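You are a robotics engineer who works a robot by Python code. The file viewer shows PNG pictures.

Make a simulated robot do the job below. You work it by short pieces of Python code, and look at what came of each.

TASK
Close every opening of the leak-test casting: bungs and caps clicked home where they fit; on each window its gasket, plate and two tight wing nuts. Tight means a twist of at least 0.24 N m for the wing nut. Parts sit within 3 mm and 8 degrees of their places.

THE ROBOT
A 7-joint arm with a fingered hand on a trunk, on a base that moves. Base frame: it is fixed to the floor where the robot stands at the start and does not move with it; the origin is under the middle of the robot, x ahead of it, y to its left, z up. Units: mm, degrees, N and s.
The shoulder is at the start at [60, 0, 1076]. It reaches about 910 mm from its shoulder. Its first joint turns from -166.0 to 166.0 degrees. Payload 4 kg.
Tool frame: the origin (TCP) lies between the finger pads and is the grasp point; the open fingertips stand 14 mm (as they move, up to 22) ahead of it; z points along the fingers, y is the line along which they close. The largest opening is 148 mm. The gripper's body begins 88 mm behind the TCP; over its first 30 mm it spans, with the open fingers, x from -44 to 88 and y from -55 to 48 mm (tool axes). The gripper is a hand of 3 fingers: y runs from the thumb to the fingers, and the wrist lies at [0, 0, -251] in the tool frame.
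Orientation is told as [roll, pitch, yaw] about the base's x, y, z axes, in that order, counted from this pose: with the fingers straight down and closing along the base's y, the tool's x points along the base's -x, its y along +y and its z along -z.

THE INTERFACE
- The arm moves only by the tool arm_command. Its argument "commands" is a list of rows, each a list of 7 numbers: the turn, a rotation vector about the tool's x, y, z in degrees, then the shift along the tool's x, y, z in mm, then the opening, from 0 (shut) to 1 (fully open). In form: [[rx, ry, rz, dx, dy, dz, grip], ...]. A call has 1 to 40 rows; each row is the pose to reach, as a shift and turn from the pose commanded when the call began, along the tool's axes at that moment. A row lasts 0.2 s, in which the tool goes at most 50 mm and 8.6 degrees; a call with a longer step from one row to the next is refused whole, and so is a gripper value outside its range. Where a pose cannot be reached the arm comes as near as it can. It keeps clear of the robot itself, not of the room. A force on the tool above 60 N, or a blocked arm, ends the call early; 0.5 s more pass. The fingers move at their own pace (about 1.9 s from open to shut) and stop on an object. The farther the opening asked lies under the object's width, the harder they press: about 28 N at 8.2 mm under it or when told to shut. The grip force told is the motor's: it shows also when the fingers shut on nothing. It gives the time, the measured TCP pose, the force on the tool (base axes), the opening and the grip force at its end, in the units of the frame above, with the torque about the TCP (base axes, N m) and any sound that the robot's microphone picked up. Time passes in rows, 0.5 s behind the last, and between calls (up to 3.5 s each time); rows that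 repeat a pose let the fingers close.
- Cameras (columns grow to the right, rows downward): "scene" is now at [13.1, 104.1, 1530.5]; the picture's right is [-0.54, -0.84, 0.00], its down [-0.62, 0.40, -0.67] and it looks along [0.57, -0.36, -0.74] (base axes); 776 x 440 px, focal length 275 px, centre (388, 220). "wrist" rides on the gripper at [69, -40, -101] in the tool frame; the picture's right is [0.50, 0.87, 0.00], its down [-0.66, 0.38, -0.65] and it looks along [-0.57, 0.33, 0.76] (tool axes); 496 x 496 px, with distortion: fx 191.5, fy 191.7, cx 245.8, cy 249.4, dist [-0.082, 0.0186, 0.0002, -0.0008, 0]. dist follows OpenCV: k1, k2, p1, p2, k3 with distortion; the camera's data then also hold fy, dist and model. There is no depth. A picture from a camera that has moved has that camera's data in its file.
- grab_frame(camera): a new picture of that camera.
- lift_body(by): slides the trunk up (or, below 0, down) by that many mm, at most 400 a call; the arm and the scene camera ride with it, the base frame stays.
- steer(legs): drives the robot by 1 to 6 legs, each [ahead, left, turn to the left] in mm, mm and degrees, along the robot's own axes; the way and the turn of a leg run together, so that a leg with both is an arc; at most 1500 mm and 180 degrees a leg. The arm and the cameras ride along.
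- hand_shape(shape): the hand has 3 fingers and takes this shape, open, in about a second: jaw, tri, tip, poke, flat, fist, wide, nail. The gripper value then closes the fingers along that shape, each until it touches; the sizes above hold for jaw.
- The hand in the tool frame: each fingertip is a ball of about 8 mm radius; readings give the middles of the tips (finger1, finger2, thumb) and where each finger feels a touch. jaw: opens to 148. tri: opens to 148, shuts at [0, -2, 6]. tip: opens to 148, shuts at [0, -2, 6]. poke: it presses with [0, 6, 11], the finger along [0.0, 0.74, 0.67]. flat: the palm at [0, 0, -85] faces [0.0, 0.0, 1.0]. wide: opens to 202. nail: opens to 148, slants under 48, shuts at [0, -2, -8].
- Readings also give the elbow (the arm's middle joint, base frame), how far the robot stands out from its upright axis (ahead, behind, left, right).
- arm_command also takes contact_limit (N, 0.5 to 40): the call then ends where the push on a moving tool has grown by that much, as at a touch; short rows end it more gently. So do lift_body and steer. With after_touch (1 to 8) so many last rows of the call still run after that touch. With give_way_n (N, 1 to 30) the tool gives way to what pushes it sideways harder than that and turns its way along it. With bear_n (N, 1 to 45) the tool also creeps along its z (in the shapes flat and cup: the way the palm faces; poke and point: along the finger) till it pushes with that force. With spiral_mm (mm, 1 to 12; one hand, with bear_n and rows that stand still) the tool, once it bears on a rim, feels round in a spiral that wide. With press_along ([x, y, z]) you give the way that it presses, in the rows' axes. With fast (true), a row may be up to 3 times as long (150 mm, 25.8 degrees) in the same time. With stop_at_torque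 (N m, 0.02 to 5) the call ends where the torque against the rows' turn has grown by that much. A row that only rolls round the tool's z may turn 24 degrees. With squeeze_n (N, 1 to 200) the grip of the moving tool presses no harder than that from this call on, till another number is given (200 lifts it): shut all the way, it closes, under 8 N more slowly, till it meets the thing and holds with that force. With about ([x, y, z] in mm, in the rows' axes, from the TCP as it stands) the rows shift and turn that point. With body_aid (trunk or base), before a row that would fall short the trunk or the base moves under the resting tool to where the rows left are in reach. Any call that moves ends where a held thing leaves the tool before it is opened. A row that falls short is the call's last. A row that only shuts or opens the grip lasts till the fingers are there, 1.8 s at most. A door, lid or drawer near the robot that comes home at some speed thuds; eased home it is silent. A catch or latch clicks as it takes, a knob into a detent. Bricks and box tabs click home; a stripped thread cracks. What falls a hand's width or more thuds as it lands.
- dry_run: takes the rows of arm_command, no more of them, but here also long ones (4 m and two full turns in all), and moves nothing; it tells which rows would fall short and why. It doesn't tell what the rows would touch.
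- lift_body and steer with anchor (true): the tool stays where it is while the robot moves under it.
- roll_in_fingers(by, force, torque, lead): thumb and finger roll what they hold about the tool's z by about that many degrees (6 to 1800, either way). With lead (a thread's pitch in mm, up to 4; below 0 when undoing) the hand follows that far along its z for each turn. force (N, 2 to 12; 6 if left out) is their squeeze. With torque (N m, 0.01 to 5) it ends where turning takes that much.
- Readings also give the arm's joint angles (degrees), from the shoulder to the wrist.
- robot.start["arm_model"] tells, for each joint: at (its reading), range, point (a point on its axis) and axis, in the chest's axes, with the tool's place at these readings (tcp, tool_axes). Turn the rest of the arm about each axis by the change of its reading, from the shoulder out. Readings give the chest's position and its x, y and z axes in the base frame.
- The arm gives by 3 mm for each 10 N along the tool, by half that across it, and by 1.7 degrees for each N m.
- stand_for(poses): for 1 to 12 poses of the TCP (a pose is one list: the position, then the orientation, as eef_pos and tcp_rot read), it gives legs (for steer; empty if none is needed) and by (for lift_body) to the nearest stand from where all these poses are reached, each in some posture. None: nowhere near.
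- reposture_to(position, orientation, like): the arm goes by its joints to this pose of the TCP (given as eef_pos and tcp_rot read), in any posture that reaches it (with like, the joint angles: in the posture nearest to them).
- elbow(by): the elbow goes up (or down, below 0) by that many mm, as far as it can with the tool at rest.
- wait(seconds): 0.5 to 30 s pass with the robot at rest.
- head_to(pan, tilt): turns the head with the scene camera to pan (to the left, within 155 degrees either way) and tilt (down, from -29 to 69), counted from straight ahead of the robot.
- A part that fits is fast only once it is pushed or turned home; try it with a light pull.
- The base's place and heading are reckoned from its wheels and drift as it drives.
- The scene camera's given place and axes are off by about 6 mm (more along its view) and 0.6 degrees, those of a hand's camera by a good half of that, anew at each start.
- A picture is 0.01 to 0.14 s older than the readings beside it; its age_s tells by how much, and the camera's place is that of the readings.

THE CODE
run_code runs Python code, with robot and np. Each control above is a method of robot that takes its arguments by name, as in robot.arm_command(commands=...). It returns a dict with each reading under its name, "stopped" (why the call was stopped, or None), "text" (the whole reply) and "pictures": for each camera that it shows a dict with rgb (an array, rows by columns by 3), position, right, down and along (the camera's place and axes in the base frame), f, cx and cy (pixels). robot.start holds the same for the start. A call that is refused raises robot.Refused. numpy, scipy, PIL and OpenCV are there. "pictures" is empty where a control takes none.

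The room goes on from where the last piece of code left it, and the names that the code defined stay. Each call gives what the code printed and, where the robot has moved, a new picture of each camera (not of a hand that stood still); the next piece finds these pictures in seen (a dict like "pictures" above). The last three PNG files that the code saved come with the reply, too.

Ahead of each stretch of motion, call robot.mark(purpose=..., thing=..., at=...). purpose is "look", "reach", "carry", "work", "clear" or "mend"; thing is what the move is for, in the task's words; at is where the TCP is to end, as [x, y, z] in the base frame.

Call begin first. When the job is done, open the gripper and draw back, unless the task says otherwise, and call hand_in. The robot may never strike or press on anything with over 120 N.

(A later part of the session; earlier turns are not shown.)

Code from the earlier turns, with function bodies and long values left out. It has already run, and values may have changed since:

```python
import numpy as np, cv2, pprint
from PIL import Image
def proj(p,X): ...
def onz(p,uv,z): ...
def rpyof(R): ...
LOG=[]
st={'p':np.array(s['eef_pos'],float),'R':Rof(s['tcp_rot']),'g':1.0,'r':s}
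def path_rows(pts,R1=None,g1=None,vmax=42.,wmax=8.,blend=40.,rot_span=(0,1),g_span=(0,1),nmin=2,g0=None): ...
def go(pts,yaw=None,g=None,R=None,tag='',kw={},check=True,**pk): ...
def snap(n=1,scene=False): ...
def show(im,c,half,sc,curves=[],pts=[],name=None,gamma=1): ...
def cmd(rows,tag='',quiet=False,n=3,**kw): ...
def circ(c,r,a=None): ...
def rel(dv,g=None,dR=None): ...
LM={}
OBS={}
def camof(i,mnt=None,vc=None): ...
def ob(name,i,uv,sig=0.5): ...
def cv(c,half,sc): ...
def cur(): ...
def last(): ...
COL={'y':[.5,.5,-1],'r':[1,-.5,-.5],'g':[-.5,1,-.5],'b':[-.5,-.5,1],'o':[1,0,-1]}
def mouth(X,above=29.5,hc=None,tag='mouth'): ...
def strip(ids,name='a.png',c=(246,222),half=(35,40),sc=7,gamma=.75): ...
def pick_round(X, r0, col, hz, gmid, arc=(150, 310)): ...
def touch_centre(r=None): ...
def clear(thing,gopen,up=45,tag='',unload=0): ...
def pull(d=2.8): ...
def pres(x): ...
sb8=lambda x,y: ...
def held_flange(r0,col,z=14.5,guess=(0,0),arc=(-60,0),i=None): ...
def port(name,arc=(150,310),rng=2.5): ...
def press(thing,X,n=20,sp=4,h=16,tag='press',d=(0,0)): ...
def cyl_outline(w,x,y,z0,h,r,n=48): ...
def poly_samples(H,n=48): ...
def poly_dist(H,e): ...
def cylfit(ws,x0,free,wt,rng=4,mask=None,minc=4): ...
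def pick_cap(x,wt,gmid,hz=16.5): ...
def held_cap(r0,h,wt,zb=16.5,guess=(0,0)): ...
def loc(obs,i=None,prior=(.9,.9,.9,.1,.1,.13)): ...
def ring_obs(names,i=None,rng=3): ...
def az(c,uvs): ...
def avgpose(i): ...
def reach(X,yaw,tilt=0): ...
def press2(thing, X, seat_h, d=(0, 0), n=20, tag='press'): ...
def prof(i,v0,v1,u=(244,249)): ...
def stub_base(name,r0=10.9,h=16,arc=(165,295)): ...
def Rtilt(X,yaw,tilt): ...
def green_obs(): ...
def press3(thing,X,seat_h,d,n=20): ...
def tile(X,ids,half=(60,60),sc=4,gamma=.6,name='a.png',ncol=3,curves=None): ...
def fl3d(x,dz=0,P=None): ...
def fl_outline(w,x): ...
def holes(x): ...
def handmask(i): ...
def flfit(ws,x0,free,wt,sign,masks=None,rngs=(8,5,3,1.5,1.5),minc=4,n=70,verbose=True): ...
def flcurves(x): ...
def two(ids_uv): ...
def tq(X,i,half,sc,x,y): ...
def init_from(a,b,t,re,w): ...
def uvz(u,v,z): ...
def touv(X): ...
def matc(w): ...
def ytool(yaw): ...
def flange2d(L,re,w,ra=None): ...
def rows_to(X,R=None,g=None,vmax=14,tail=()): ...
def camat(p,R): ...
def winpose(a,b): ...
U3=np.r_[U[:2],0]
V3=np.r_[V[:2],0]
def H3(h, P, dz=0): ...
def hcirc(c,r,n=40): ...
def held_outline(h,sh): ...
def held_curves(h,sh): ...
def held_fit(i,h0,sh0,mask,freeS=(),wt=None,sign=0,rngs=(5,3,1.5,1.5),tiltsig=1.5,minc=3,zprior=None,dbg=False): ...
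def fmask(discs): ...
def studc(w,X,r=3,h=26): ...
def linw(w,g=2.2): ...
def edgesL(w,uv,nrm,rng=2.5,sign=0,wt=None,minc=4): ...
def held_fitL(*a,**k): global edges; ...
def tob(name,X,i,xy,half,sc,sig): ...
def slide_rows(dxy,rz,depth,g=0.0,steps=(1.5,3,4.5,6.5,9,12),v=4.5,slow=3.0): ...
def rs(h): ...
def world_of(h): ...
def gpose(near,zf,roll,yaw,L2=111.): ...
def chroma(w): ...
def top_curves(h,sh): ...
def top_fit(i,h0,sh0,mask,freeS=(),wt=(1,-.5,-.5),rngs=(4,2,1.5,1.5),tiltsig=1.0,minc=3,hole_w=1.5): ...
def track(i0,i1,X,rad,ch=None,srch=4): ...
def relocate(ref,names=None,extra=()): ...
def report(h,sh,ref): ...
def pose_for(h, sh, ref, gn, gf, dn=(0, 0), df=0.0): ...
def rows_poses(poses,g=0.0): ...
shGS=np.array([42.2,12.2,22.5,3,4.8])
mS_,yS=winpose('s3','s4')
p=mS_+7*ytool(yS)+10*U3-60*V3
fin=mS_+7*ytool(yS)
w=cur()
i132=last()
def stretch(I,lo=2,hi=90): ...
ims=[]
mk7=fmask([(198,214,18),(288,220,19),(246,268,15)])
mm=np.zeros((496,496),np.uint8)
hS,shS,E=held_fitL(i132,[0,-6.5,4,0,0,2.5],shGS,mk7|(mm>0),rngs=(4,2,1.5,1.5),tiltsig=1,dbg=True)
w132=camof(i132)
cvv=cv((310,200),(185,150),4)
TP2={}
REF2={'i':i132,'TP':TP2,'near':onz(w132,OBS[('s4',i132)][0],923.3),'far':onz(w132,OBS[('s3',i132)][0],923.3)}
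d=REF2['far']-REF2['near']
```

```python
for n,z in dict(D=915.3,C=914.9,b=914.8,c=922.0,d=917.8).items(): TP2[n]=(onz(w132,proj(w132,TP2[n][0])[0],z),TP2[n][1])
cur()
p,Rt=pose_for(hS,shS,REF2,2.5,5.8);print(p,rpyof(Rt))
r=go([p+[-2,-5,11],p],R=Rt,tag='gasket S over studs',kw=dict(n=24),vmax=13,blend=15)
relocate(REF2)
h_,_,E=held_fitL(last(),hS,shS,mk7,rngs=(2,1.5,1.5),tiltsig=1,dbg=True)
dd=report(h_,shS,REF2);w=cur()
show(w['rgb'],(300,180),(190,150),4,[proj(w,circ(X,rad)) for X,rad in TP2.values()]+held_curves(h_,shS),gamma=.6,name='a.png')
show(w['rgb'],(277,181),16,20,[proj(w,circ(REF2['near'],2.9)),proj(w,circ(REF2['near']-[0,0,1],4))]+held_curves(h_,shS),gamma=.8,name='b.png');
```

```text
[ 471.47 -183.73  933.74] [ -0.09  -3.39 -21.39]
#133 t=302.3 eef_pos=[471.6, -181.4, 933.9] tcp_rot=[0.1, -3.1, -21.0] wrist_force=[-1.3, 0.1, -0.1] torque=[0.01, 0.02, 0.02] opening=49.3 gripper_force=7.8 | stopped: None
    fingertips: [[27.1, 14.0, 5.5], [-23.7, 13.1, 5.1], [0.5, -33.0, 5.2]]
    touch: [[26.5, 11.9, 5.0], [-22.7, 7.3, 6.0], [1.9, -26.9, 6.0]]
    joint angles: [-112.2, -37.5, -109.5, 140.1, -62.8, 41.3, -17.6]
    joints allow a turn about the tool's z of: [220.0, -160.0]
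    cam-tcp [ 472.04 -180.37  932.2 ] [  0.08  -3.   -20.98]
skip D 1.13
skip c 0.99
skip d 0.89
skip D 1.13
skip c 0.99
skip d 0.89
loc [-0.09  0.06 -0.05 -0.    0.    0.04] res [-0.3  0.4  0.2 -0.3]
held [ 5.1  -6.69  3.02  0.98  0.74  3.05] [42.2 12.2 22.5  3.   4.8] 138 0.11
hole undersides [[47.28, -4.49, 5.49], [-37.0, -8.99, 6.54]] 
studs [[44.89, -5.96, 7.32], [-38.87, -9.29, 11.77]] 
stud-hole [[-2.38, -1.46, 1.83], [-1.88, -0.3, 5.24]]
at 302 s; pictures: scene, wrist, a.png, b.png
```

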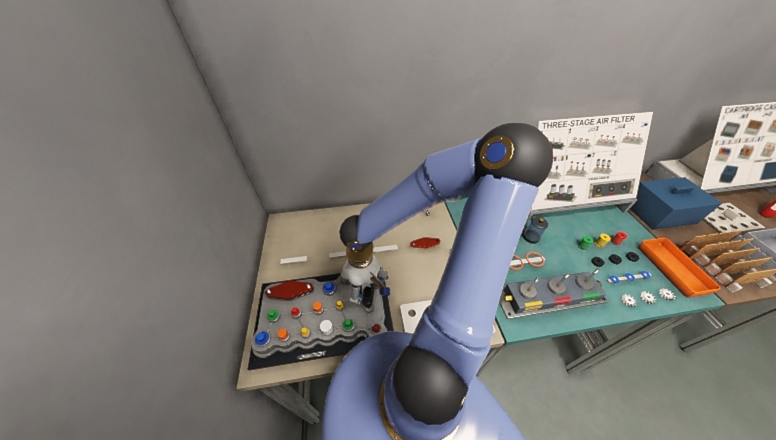

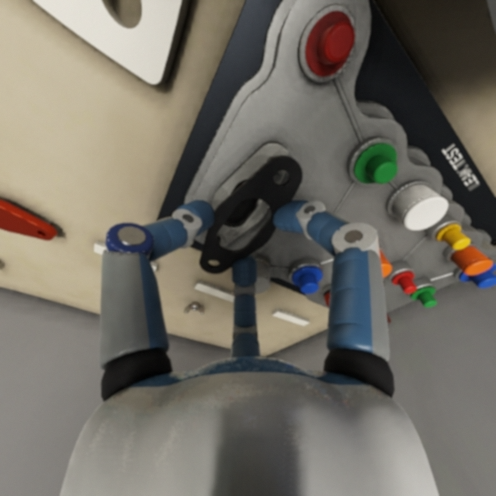

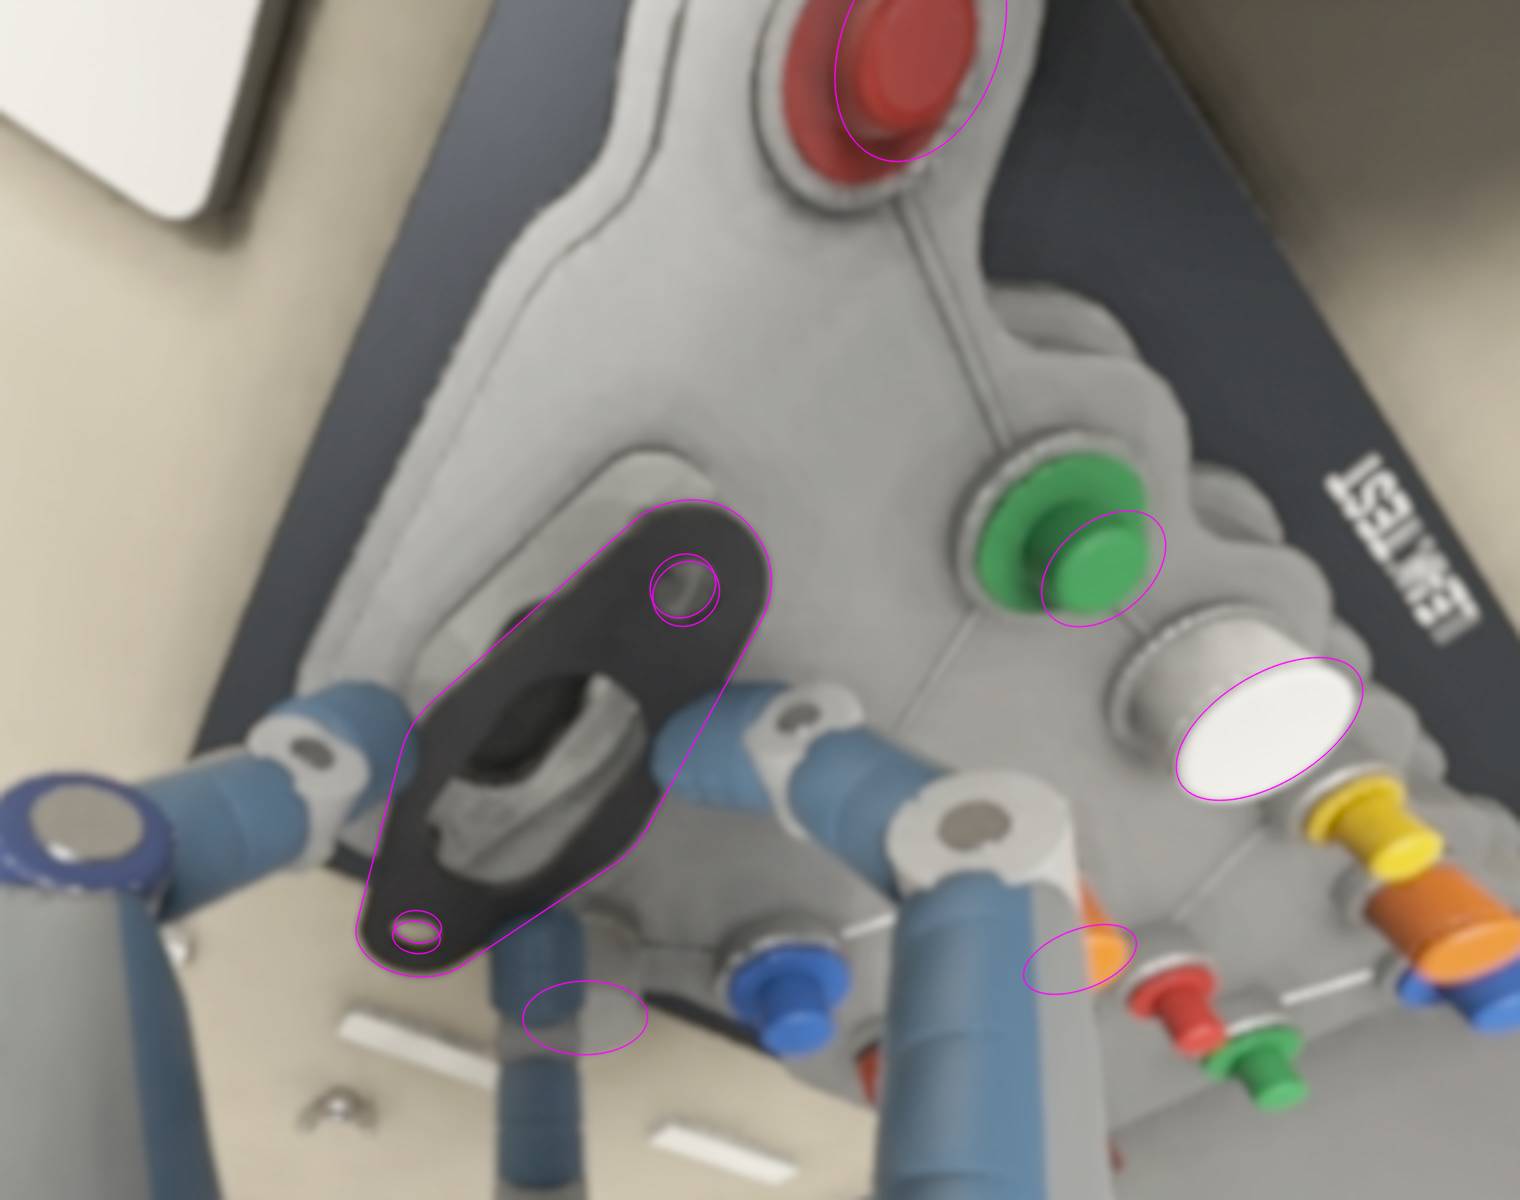

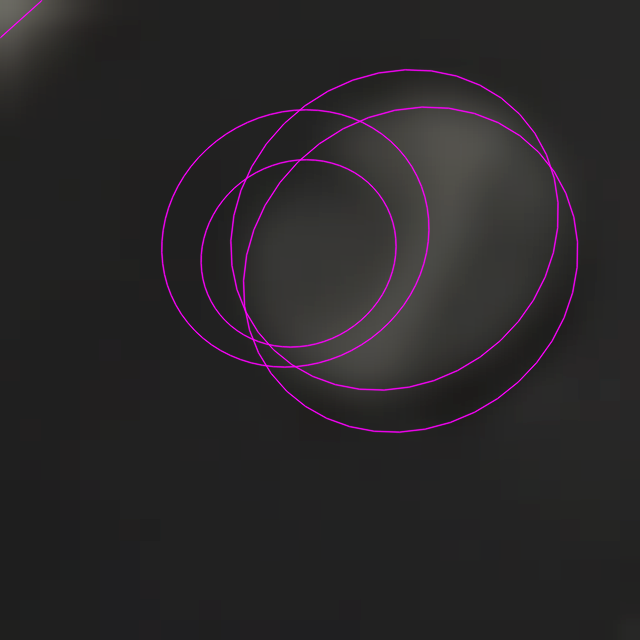

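```python
old=LOG[-1]['w']['rgb'].copy()
g_=robot.grab_frame(camera='wrist');print({k:v for k,v in g_.items() if k!='pictures'})
snap(30)
h2_,_,E=held_fitL(last(),h_,shS,mk7,rngs=(2,1.5,1.5),tiltsig=1,dbg=True)
w=cur()
A=show(old,(250,216),(60,68),6,held_curves(h_,shS),gamma=.5);B=show(w['rgb'],(250,216),(60,68),6,held_curves(h_,shS),gamma=.5)
Image.fromarray(np.hstack([A,B])).save('a.png')
Image.fromarray(np.hstack([stretch(show(w['rgb'],(280,178),14,20,[]),30,99),show(w['rgb'],(280,178),14,20,[proj(w,circ(REF2['near'],2.9)),proj(w,circ(REF2['near']-[0,0,1],4))],gamma=.5)])).save('b.png')
```

```text
{'stopped': None, 'text': 'taken', 'taken': ''}
held [ 5.12 -6.72  2.94  1.03  0.81  3.01] [42.2 12.2 22.5  3.   4.8] 139 0.1
at 302 s; pictures: a.png, b.png
```

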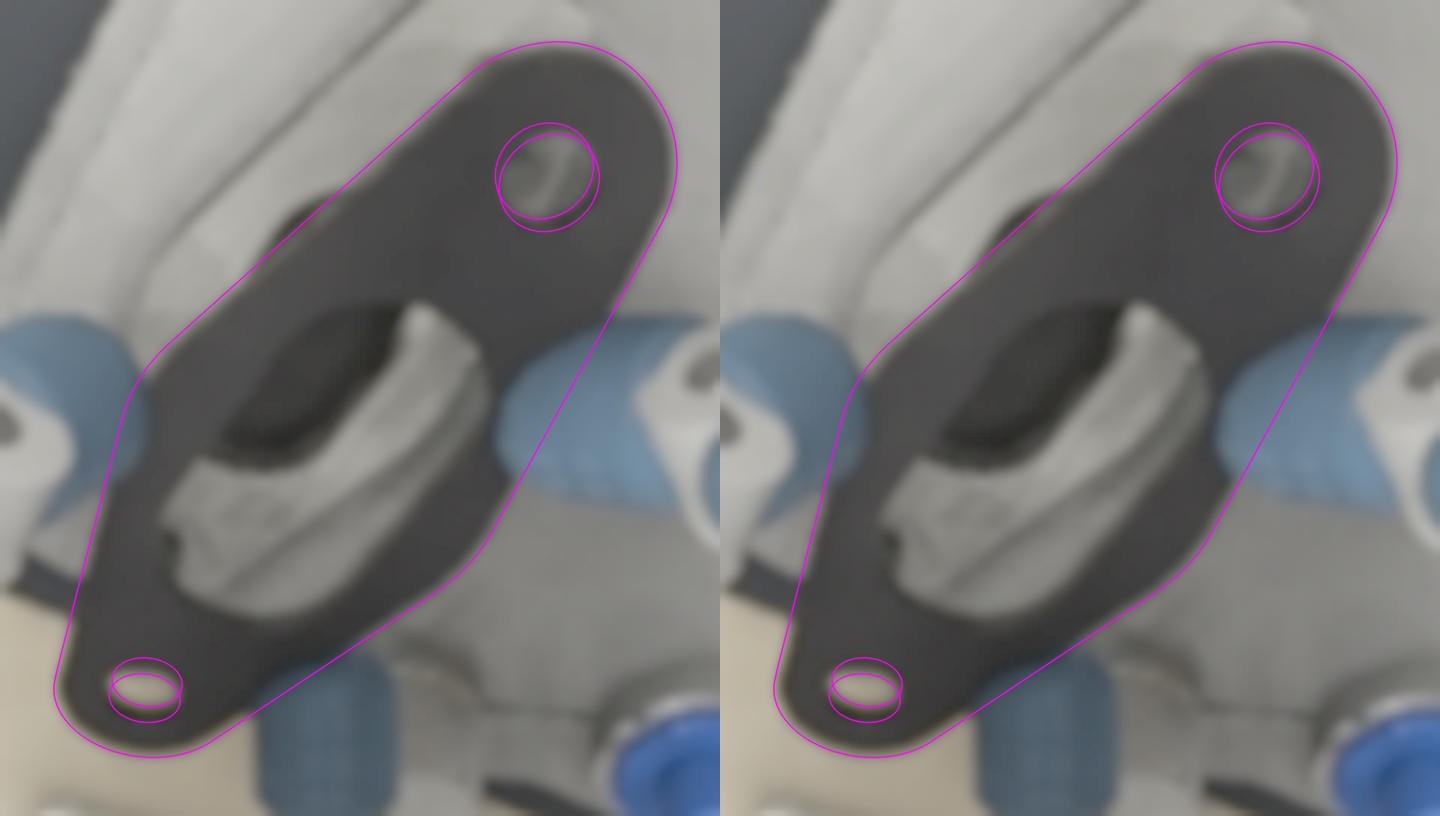

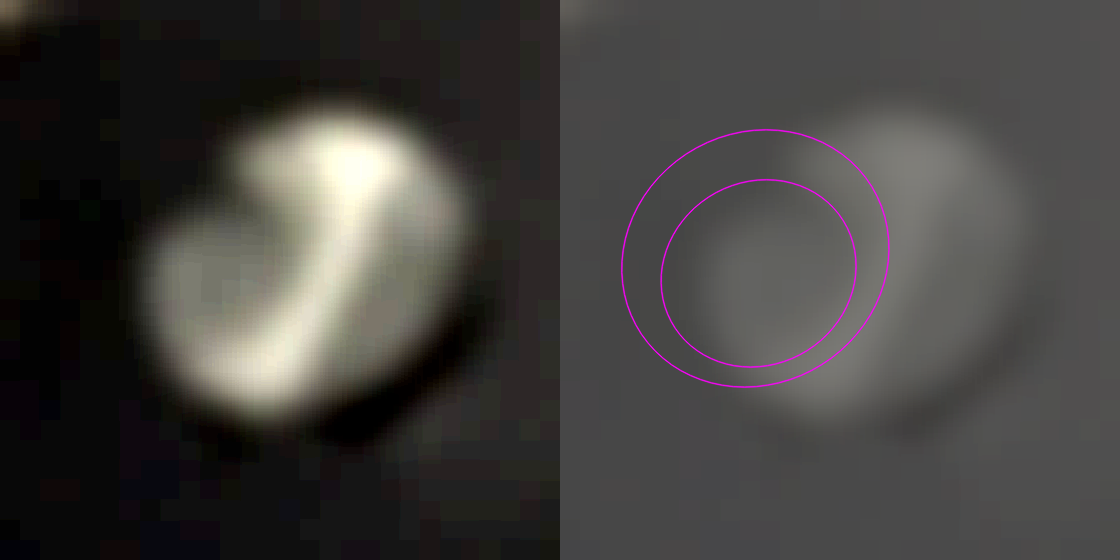

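```python
cur()
adj=st['R']@np.array([-0.35,0.2,0]);adj[2]=0
REF2b=dict(REF2,near=REF2['near']+adj,far=REF2['far']+adj)
hS=h2_.copy()
rows=rows_poses([pose_for(hS,shS,REF2b,gn,gf) for gn,gf in[(1.5,5.0),(1.2,4.7)]]);print(np.round(rows,2))
r=cmd(rows,'gasket S align',n=24)
# this picture pair is the new reference for the marks
TP3={n:TP2[n] for n in('D','C','b')};w133=camof(133)
TP3['H']=(onz(w133,np.array([309.,287.5]),916.3),11);TP3['B']=(onz(w133,np.array([461.,242.5]),919.4),8);TP3['F']=(onz(w133,np.array([409.,288.5]),920.7),8)
REF3=dict(REF2b,i=133,TP=TP3)
relocate(REF3)
h_,_,E=held_fitL(last(),hS,shS,mk7,rngs=(3,2,1.5,1.5),tiltsig=1,dbg=True)
dd=report(h_,shS,REF3);w=cur()
Image.fromarray(np.hstack([stretch(show(w['rgb'],(280,178),14,20,[]),30,99),show(w['rgb'],(280,178),14,20,[proj(w,circ(REF3['near'],2.9))]+held_curves(h_,shS),gamma=.5)])).save('b.png')
```

```text
[[-0.83 -0.16 -0.73 -2.57 -0.67  0.27  0.  ]
 [-0.83 -0.16 -0.73 -2.56 -0.67  0.57  0.  ]]
#134 t=303.0 eef_pos=[472.5, -182.4, 933.5] tcp_rot=[0.8, -3.3, -20.1] wrist_force=[0.2, 0.2, 0.2] torque=[-0.01, 0.01, 0.04] opening=49.3 gripper_force=8.4 | stopped: None
    fingertips: [[25.5, 13.9, 5.2], [-24.9, 13.0, 3.9], [0.5, -33.0, 5.2]]
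    touch: [[26.4, 11.8, 5.1], [-23.9, 7.2, 4.7], [1.1, -27.2, 5.0]]
    joint angles: [-111.1, -38.1, -109.2, 140.1, -63.1, 40.8, -19.1]
    joints allow a turn about the tool's z of: [220.0, -160.0]
    cam-tcp [ 473.43 -181.89  932.77] [  0.92  -3.29 -20.25]
loc [-0.16  0.33 -0.23  0.04  0.01  0.03] res [ 0.3  0.  -0.5  0.2 -0.4 -0.  -0.2 -0.9  0.4 -0.1  0.5  0.5]
held [ 5.15 -6.66  2.96  0.95 -0.16  2.98] [42.2 12.2 22.5  3.   4.8] 137 0.12
hole undersides [[47.28, -4.52, 6.09], [-37.0, -8.9, 5.82]] 
studs [[45.99, -4.67, 6.93], [-37.7, -9.25, 11.63]] 
stud-hole [[-1.29, -0.16, 0.83], [-0.7, -0.35, 5.82]]
at 303 s; pictures: scene, wrist, b.png
```

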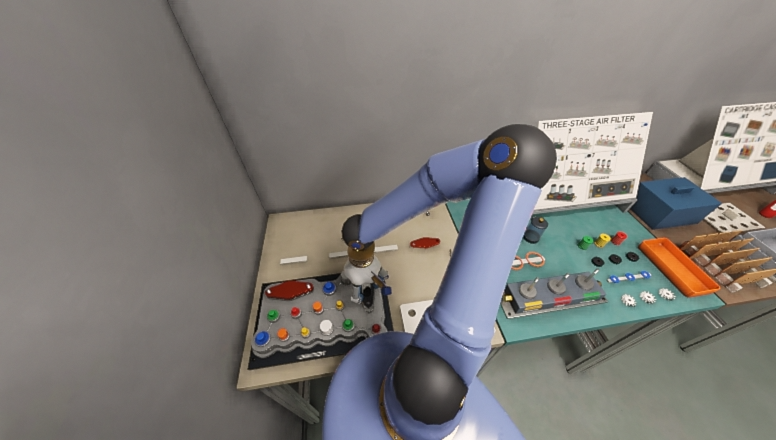

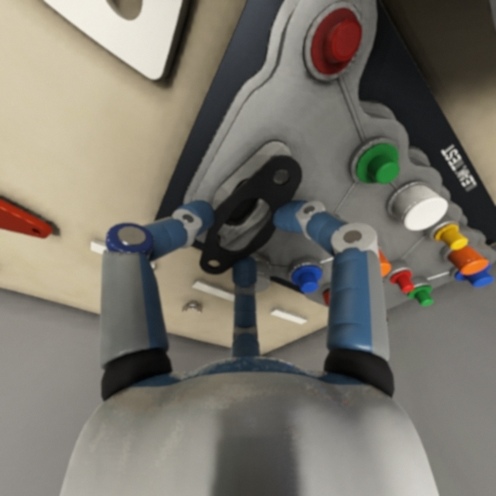

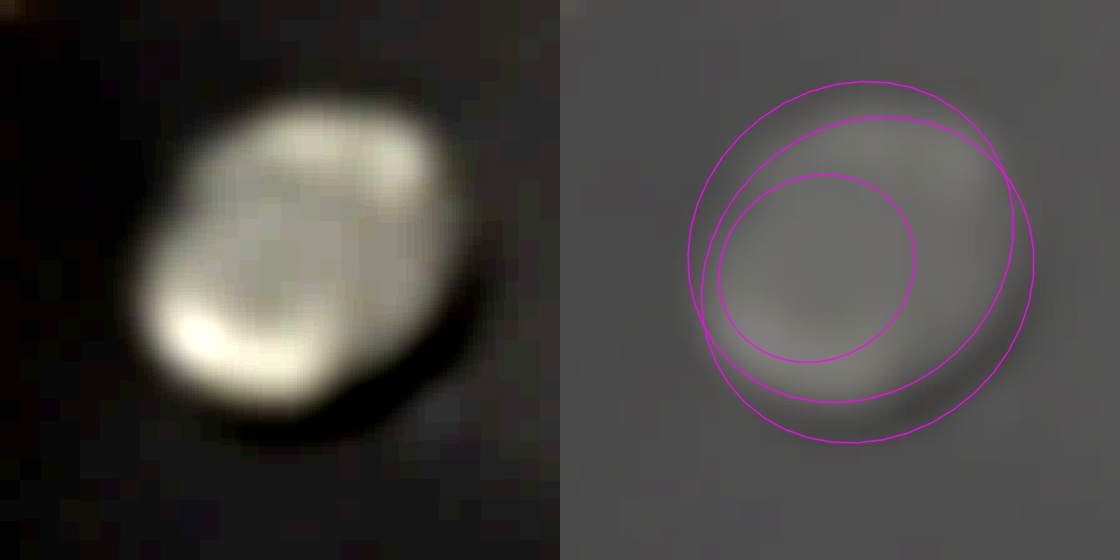

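```python
cur()
hS=(h_+h2_)/2
adj=st['R']@np.array([0.2,0.0,0]);adj[2]=0
REF3=dict(REF3,near=REF3['near']+adj,far=REF3['far']+adj)
rows=rows_poses([pose_for(hS,shS,REF3,gn,gf) for gn,gf in[(0.8,5.0),(-0.2,4.0),(-1.4,2.8),(-2.8,1.3)]]);print(np.round(rows,2))
r=cmd(rows,'gasket S near hole on',n=24,contact_limit=2.0)
relocate(REF3)
h_,_,E=held_fitL(last(),hS,shS,mk7,rngs=(3,2,1.5,1.5),tiltsig=2,dbg=True)
dd=report(h_,shS,REF3);w=cur()
Image.fromarray(np.hstack([stretch(show(w['rgb'],(280,178),14,20,[]),30,99),show(w['rgb'],(280,178),14,20,[proj(w,circ(REF3['near'],2.9))]+held_curves(h_,shS),gamma=.5)])).save('b.png')
show(w['rgb'],(250,216),(60,68),7,held_curves(hS,shS)+studc(w,REF3['far'],4),gamma=.5,name='a.png');
```

```text
[[ 0.07  0.06  0.08 -0.99 -0.18  0.44  0.  ]
 [ 0.07  0.06  0.08 -0.93 -0.19  1.44  0.  ]
 [ 0.07  0.06  0.08 -0.86 -0.21  2.64  0.  ]
 [ 0.07  0.13  0.08 -0.79 -0.23  4.09  0.  ]]
#135 t=304.1 eef_pos=[474.7, -184.4, 929.1] tcp_rot=[0.8, -3.3, -20.1] wrist_force=[-1.9, 0.3, 0.4] torque=[0.03, 0.0, 0.01] opening=49.4 gripper_force=8.4 | stopped: None
    fingertips: [[25.5, 13.9, 5.2], [-23.8, 12.7, 3.9], [0.5, -33.0, 5.2]]
    touch: [[26.2, 11.8, 4.7], [-22.7, 7.0, 5.3], [1.3, -26.8, 4.3]]
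    joint angles: [-111.5, -38.5, -110.1, 139.9, -63.9, 40.5, -18.9]
    joints allow a turn about the tool's z of: [220.0, -160.0]
    cam-tcp [ 474.17 -183.26  927.99] [  0.92  -3.14 -20.09]
loc [-0.81  0.25  1.    0.02 -0.01 -0.09] res [ 0.7 -0.1 -0.4  0.  -0.5 -0.2 -0.3  0.2  0.2  0.1  0.3  0.4]
held [ 5.18 -6.65  2.84  0.97  0.37  2.89] [42.2 12.2 22.5  3.   4.8] 147 0.09
hole undersides [[47.35, -4.57, 5.58], [-36.94, -8.83, 6.1]] 
studs [[47.36, -3.27, 3.54], [-36.34, -7.79, 8.18]] 
stud-hole [[0.01, 1.3, -2.04], [0.6, 1.04, 2.08]]
at 304 s; pictures: scene, wrist, b.png, a.png
```

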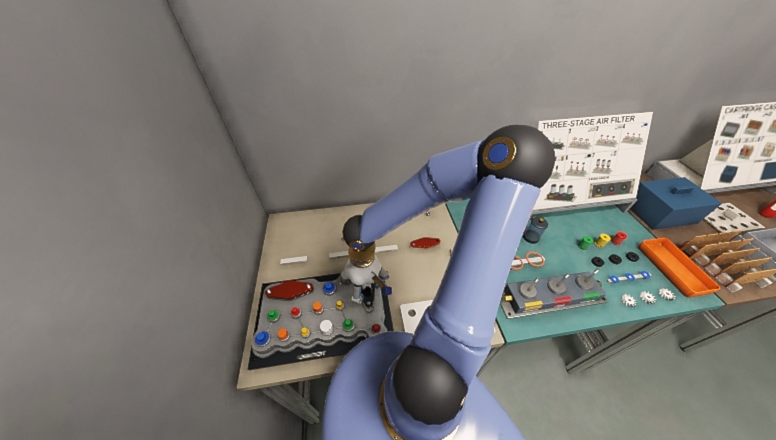

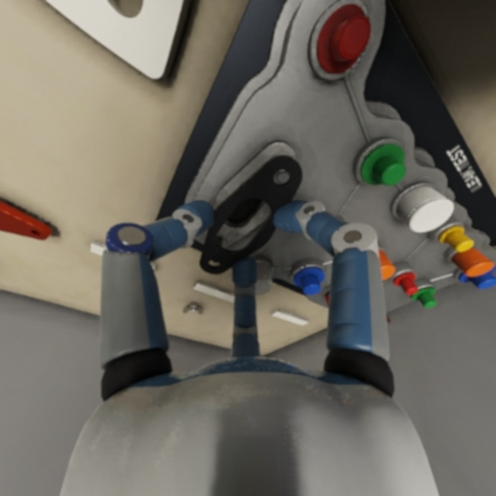

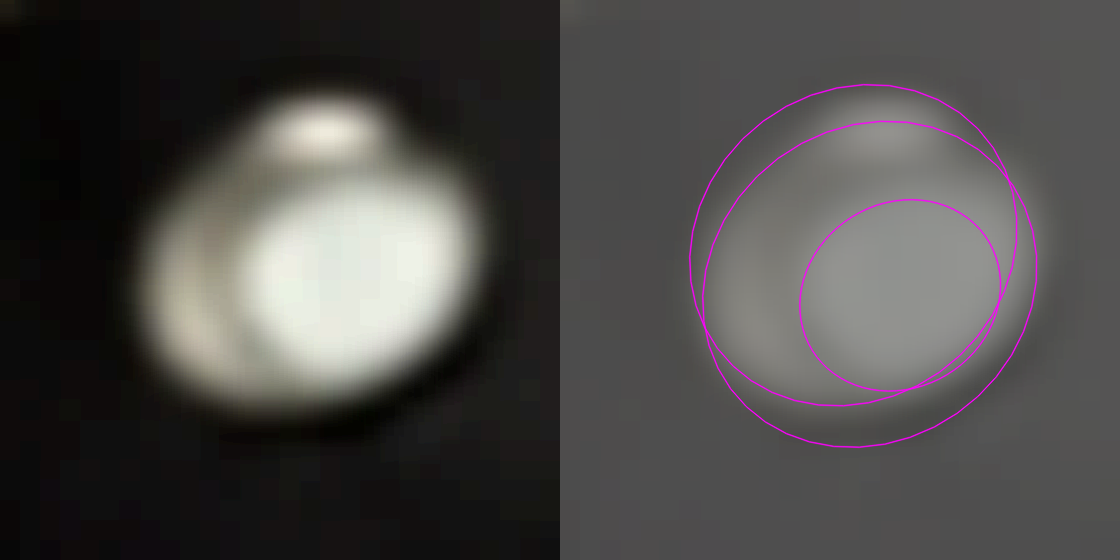

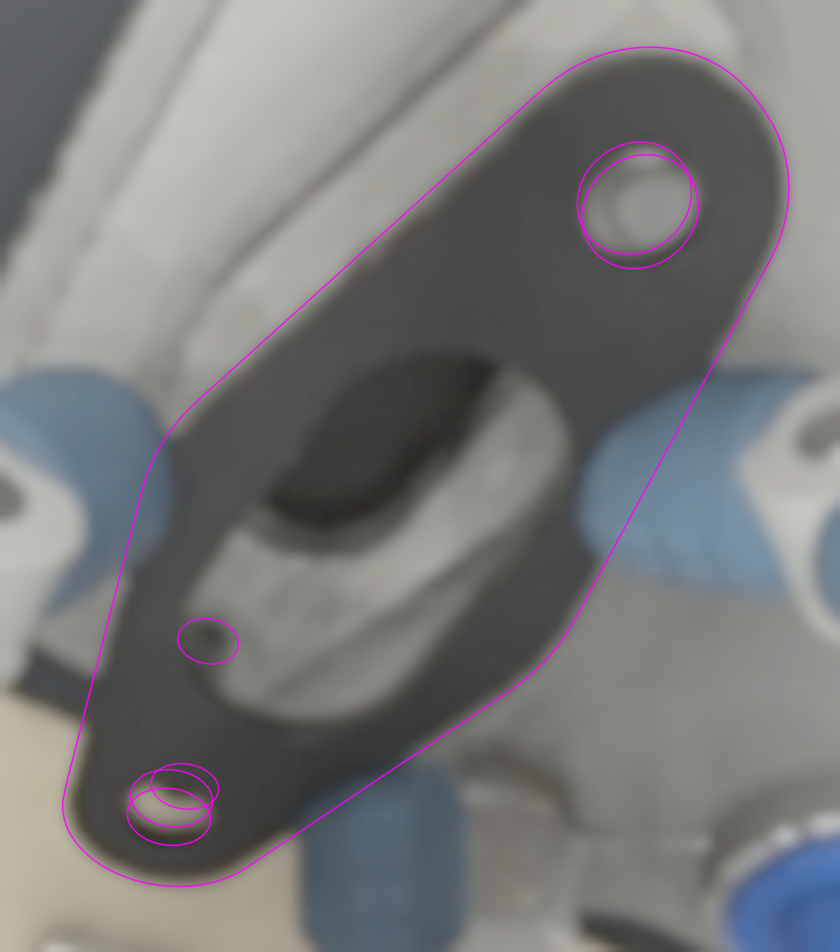

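```python
cur()
hS=(h_+hS)/2
adj=st['R']@np.array([0.45,0.0,0]);adj[2]=0
REF3=dict(REF3,near=REF3['near']+adj,far=REF3['far']+adj)
rows=rows_poses([pose_for(hS,shS,REF3,gn,gf) for gn,gf in[(-2.8,1.6),(-3.6,0.7)]]);print(np.round(rows,2))
r=cmd(rows,'gasket S centre',n=24,contact_limit=2.5)
relocate(REF3)
h_,_,E=held_fitL(last(),hS,shS,mk7,rngs=(3,2,1.5,1.5),tiltsig=2,dbg=True)
dd=report(h_,shS,REF3);w=cur()
Image.fromarray(np.vstack([np.hstack([stretch(show(w['rgb'],c,14,18,[]),30,99),show(w['rgb'],c,14,18,[proj(w,circ(REF3[k],2.9))]+held_curves(h_,shS),gamma=.5)]) for c,k in(((280,178),'near'),((214,262),'far'))])).save('b.png')
```

```text
[[ 0.07 -0.15  0.09  0.82  1.18  0.54  0.  ]
 [ 0.07 -0.08  0.09  0.86  1.17  1.39  0.  ]]
#136 t=304.8 eef_pos=[474.8, -181.7, 928.8] tcp_rot=[0.8, -3.3, -20.1] wrist_force=[-0.5, -0.8, 0.0] torque=[0.01, -0.01, 0.0] opening=49.4 gripper_force=8.1 | stopped: None
    fingertips: [[25.5, 13.9, 5.2], [-23.8, 12.7, 3.9], [0.5, -33.0, 5.2]]
    touch: [[25.1, 12.0, 5.1], [-23.2, 7.3, 4.7], [1.8, -26.9, 4.7]]
    joint angles: [-112.2, -38.5, -110.5, 140.1, -64.4, 40.3, -18.1]
    joints allow a turn about the tool's z of: [220.0, -160.0]
    cam-tcp [ 474.21 -182.3   927.37] [  0.8   -3.27 -20.13]
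loc [-1.    0.14  0.21  0.01  0.01 -0.04] res [ 0.6 -0.1 -0.5  0.4 -0.5 -0.4 -0.4 -0.2  0.3 -0.1  0.5  0.5]
held [ 5.16 -6.72  2.88  1.01 -0.12  2.81] [42.2 12.2 22.5  3.   4.8] 147 0.12
hole undersides [[47.3, -4.7, 5.99], [-36.99, -8.84, 5.77]] 
studs [[47.05, -4.79, 2.24], [-36.65, -9.35, 6.97]] 
stud-hole [[-0.26, -0.09, -3.75], [0.35, -0.51, 1.2]]
at 305 s; pictures: scene, wrist, b.png
```

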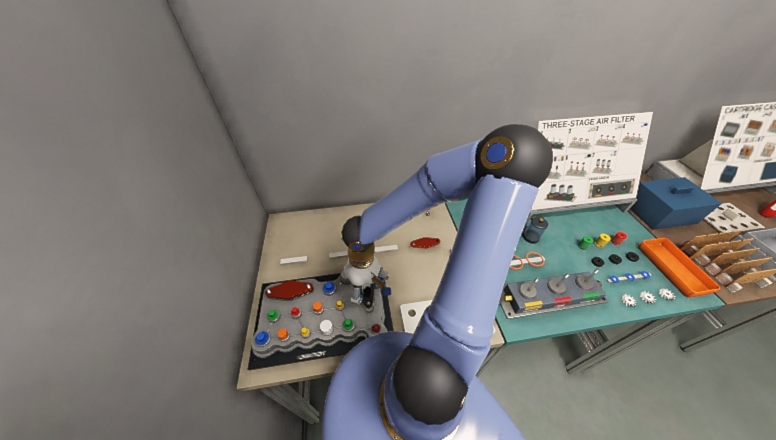

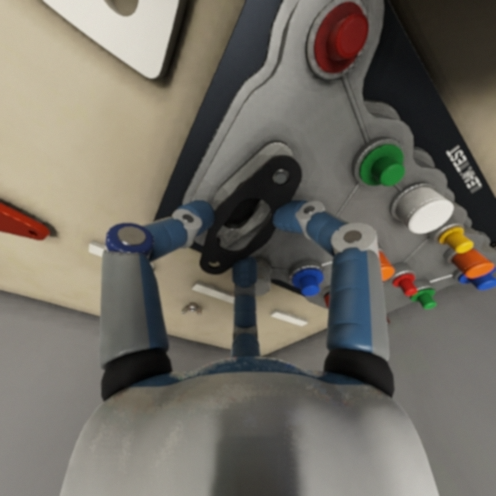

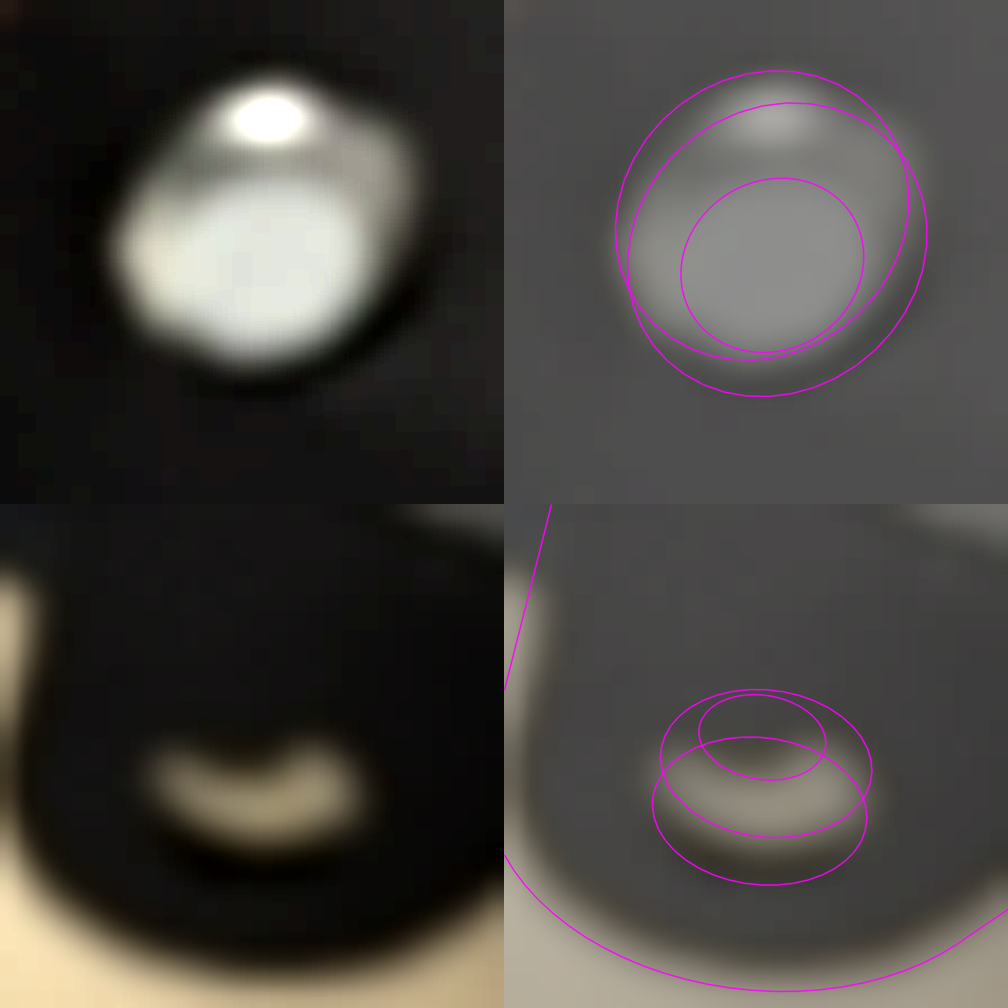

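```python
cur()
hS=(h_+hS)/2
rows=rows_poses([pose_for(hS,shS,REF3,gn,gf) for gn,gf in[(-3.9,0.2),(-4.1,-0.8),(-4.4,-2),(-4.9,-3.4),(-5.6,-5)]]);print(np.round(rows,2))
r=cmd(rows,'gasket S far hole on',n=16,contact_limit=2.5)
relocate(REF3)
h_,_,E=held_fitL(last(),hS,shS,mk7,rngs=(3,2,1.5,1.5),tiltsig=3,dbg=True)
dd=report(h_,shS,REF3);w=cur()
show(w['rgb'],(250,216),(60,68),7,held_curves(hS,shS),gamma=.5,name='a.png');
```

```text
[[-0.03  0.34  0.19  0.08 -0.37  0.59  0.  ]
 [-0.06  0.89  0.2   0.06 -0.38  1.24  0.  ]
 [-0.09  1.5   0.21  0.04 -0.4   2.04  0.  ]
 [-0.12  2.11  0.22  0.03 -0.42  3.04  0.  ]
 [-0.15  2.73  0.23  0.03 -0.44  4.25  0.  ]]
#137 t=306.2 eef_pos=[473.8, -182.4, 924.3] tcp_rot=[1.1, -1.0, -20.4] wrist_force=[-0.3, -0.8, -0.7] torque=[0.01, 0.0, 0.01] opening=48.6 gripper_force=8.9 | stopped: None
    fingertips: [[25.5, 13.9, 5.2], [-24.9, 12.6, 5.8], [0.5, -33.0, 5.2]]
    touch: [[26.2, 11.3, 5.3], [-23.3, 7.2, 4.9], [1.2, -26.8, 5.0]]
    joint angles: [-112.6, -40.8, -111.3, 138.2, -62.6, 42.4, -20.3]
    joints allow a turn about the tool's z of: [220.0, -160.0]
    cam-tcp [ 475.79 -182.19  923.84] [  1.09  -1.04 -20.47]
loc [-1.29 -0.87 -0.18 -0.03  0.03 -0.2 ] res [ 0.8 -0.6 -0.5  0.4 -0.7  0.3 -0.3 -0.4 -0.2 -0.2  0.8  0.4]
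held [ 4.91 -6.57  3.    1.4   1.11  2.81] [42.2 12.2 22.5  3.   4.8] 147 0.13
hole undersides [[47.11, -4.56, 5.2], [-37.17, -8.72, 6.79]] 
studs [[47.26, -3.92, -0.31], [-36.59, -7.75, 1.09]] 
stud-hole [[0.15, 0.65, -5.51], [0.58, 0.98, -5.7]]
at 306 s; pictures: scene, wrist, a.png
```

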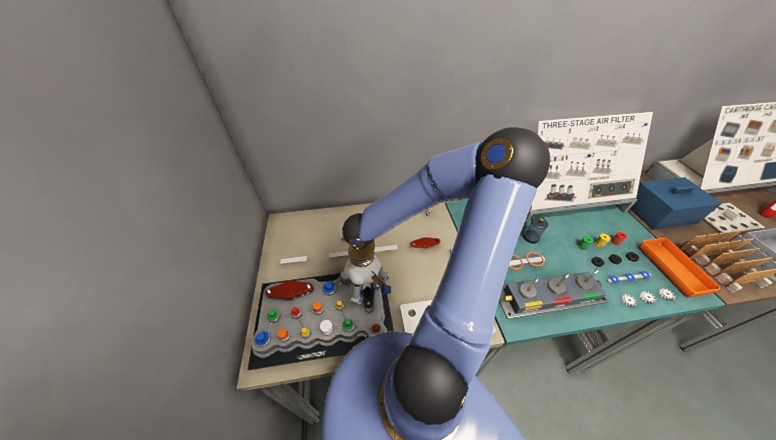

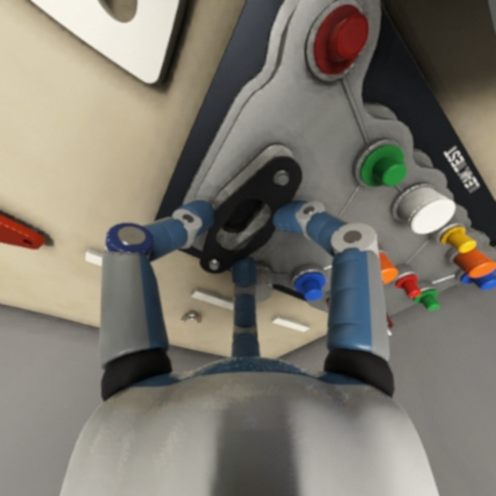

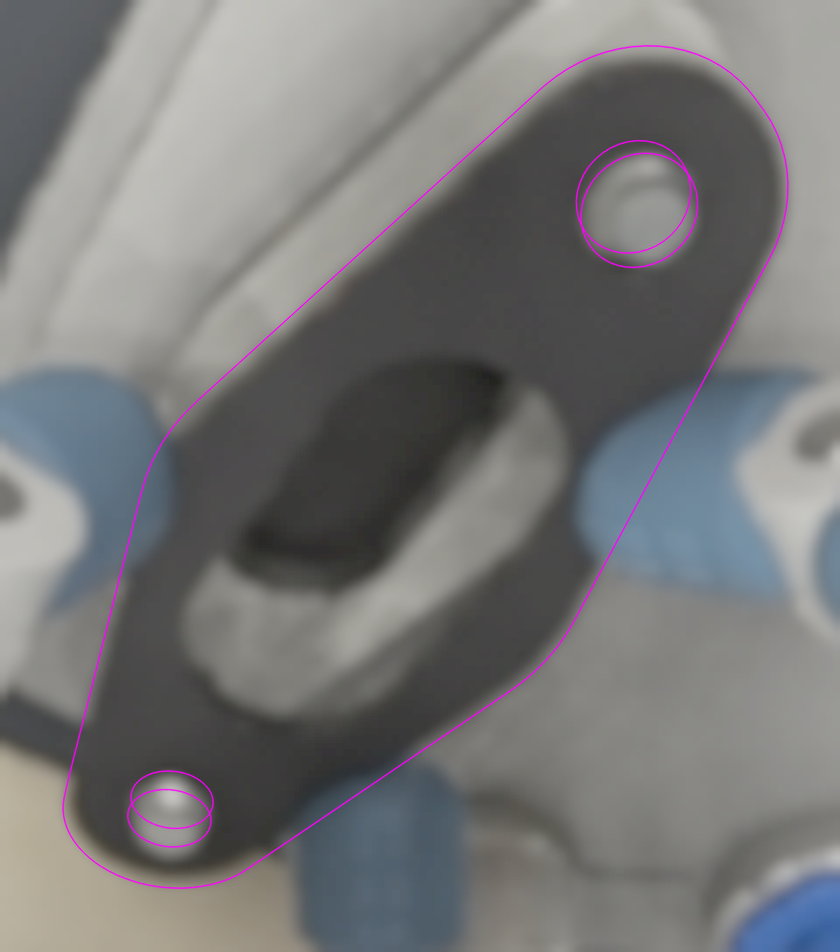

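```python
cur()
rows=[rel(np.array([0,0,-z])+st['R']@np.array([0.3,0.5,0])) for z in(3,6.5,9.5,11.5)]
r=cmd(rows,'slide gasket S',n=4,contact_limit=4.0)
cur();p=st['p'].copy();print(p)
if r['stopped'] is None:
    robot.mark(purpose='clear',thing='small gasket',at=[float(x) for x in p+[0,0,42]])
    rows=[[0,0,0,0,0,0,0.36],[0,0,0,0,0,0,0.43],[0,0,0,0,0,-1,0.43]]+path_rows([p+[0,0,42]],None,0.47,g0=0.43,vmax=16)
    r=cmd(rows,'clear gasket S',n=24)
w=cur()
xx=[mS_[0],mS_[1],yS,900,3,42.2,12.2,22.5]
show(w['rgb'],(250,205),(90,95),5,flcurves(xx)(w),gamma=.6,name='a.png');
```

```text
#138 t=307.3 eef_pos=[474.0, -182.4, 911.6] tcp_rot=[1.0, -1.0, -20.5] wrist_force=[-0.6, -2.1, 0.7] torque=[-0.03, 0.02, 0.02] opening=48.6 gripper_force=8.4 | stopped: None
    fingertips: [[25.5, 13.9, 5.2], [-24.9, 12.6, 5.8], [0.5, -33.0, 5.2]]
    touch: [[26.1, 10.9, 5.2], [-23.1, 7.2, 5.9], [0.7, -28.3, 4.8]]
    joint angles: [-115.0, -41.9, -114.1, 138.3, -65.4, 41.2, -17.8]
    joints allow a turn about the tool's z of: [220.0, -160.0]
    cam-tcp [ 473.8  -181.95  911.38] [  0.96  -0.9  -20.49]
[ 475.04 -184.55  911.49]
#139 t=310.0 eef_pos=[473.9, -181.4, 956.5] tcp_rot=[1.2, -0.7, -20.7] wrist_force=[-1.4, 0.3, 0.9] torque=[-0.01, 0.01, 0.02] opening=68.2 gripper_force=0.0 | stopped: None
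    fingertips: [[36.0, 21.1, 5.4], [-35.9, 20.5, 6.1], [0.2, -41.8, 5.9]]
    joint angles: [-107.1, -38.7, -103.3, 137.2, -55.3, 46.6, -25.3]
    joints allow a turn about the tool's z of: [230.0, -160.0]
    cam-tcp [ 473.63 -180.71  955.28] [  1.04  -0.68 -20.65]
at 310 s; pictures: scene, wrist, a.png
```

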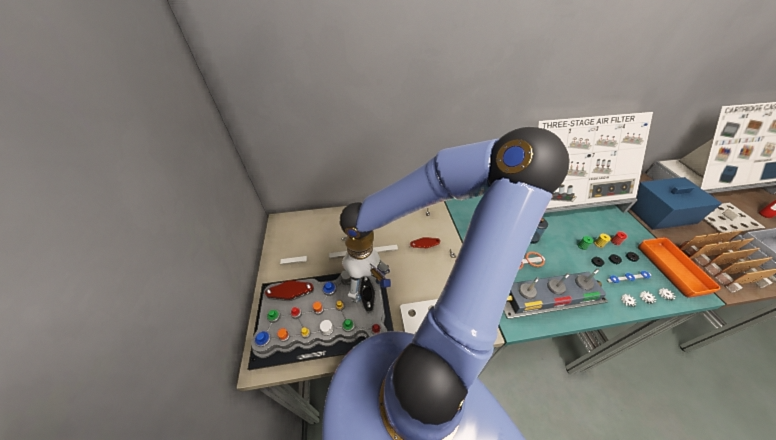

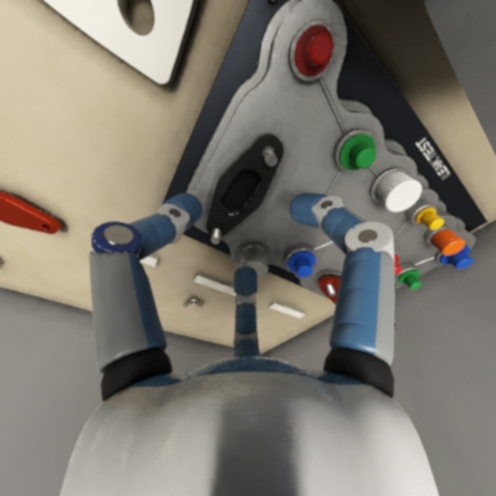

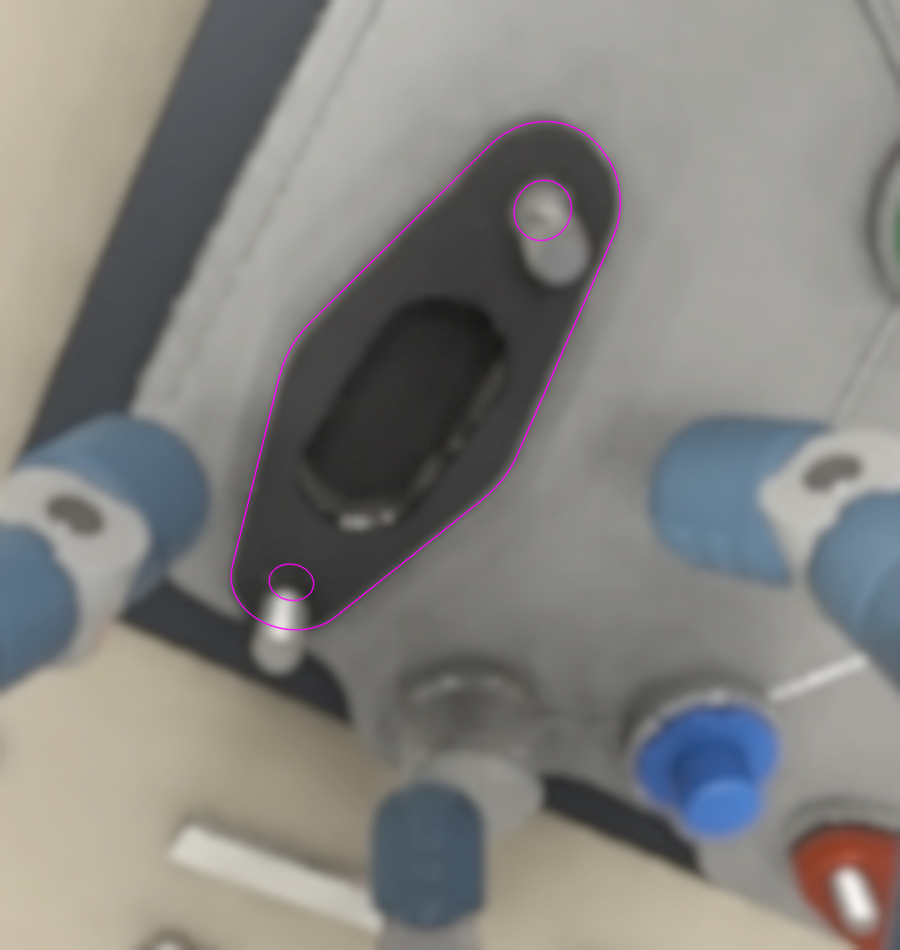

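```python
relocate(REF3,names=('C','b','H','B','D'))
w139=camof(139);ims=[]
for n in('near','far'):
    c=np.round(proj(w139,REF3[n])[0]);print(n,c);ims+=[np.vstack([stretch(show(w139['rgb'],c,12,20,[]),5,95),show(w139['rgb'],c,12,20,[proj(w139,circ(REF3[n],2.9)),proj(w139,circ(REF3[n]-[0,0,1],4))],gamma=.6)])]
Image.fromarray(np.hstack(ims)).save('b.png')
ids=[38,39,72,73,81,129,130,132]
xpS=flfit([chroma(camof(i)) for i in ids],[543,-460,66.1,866.7,7,42.2,11.2,21.5],[0,1,2,6,7],COL['r'],-1,masks=[handmask(i) for i in ids],rngs=(10,6,3,2,2),n=140,minc=8)
tile(np.array([543,-460,866.]),[38,72,81,129,132,139],half=(110,100),sc=2,curves=flcurves(xpS),name='a.png')
print(touv(np.r_[xpS[:2],0]))
```

```text
loc [-0.27 -0.24 -0.17  0.03  0.    0.08] res [-0.6  0.2  0.4 -0.8  0.4  0.5  0.  -0.5 -0.1  0.1]
near [272. 162.]
far [216. 241.]
fl [ 544.91 -464.22   65.81  866.7     7.     42.2    11.16   21.76] 519 0.76
[ 684.09 -210.83    0.  ]
at 310 s; pictures: b.png, a.png
```

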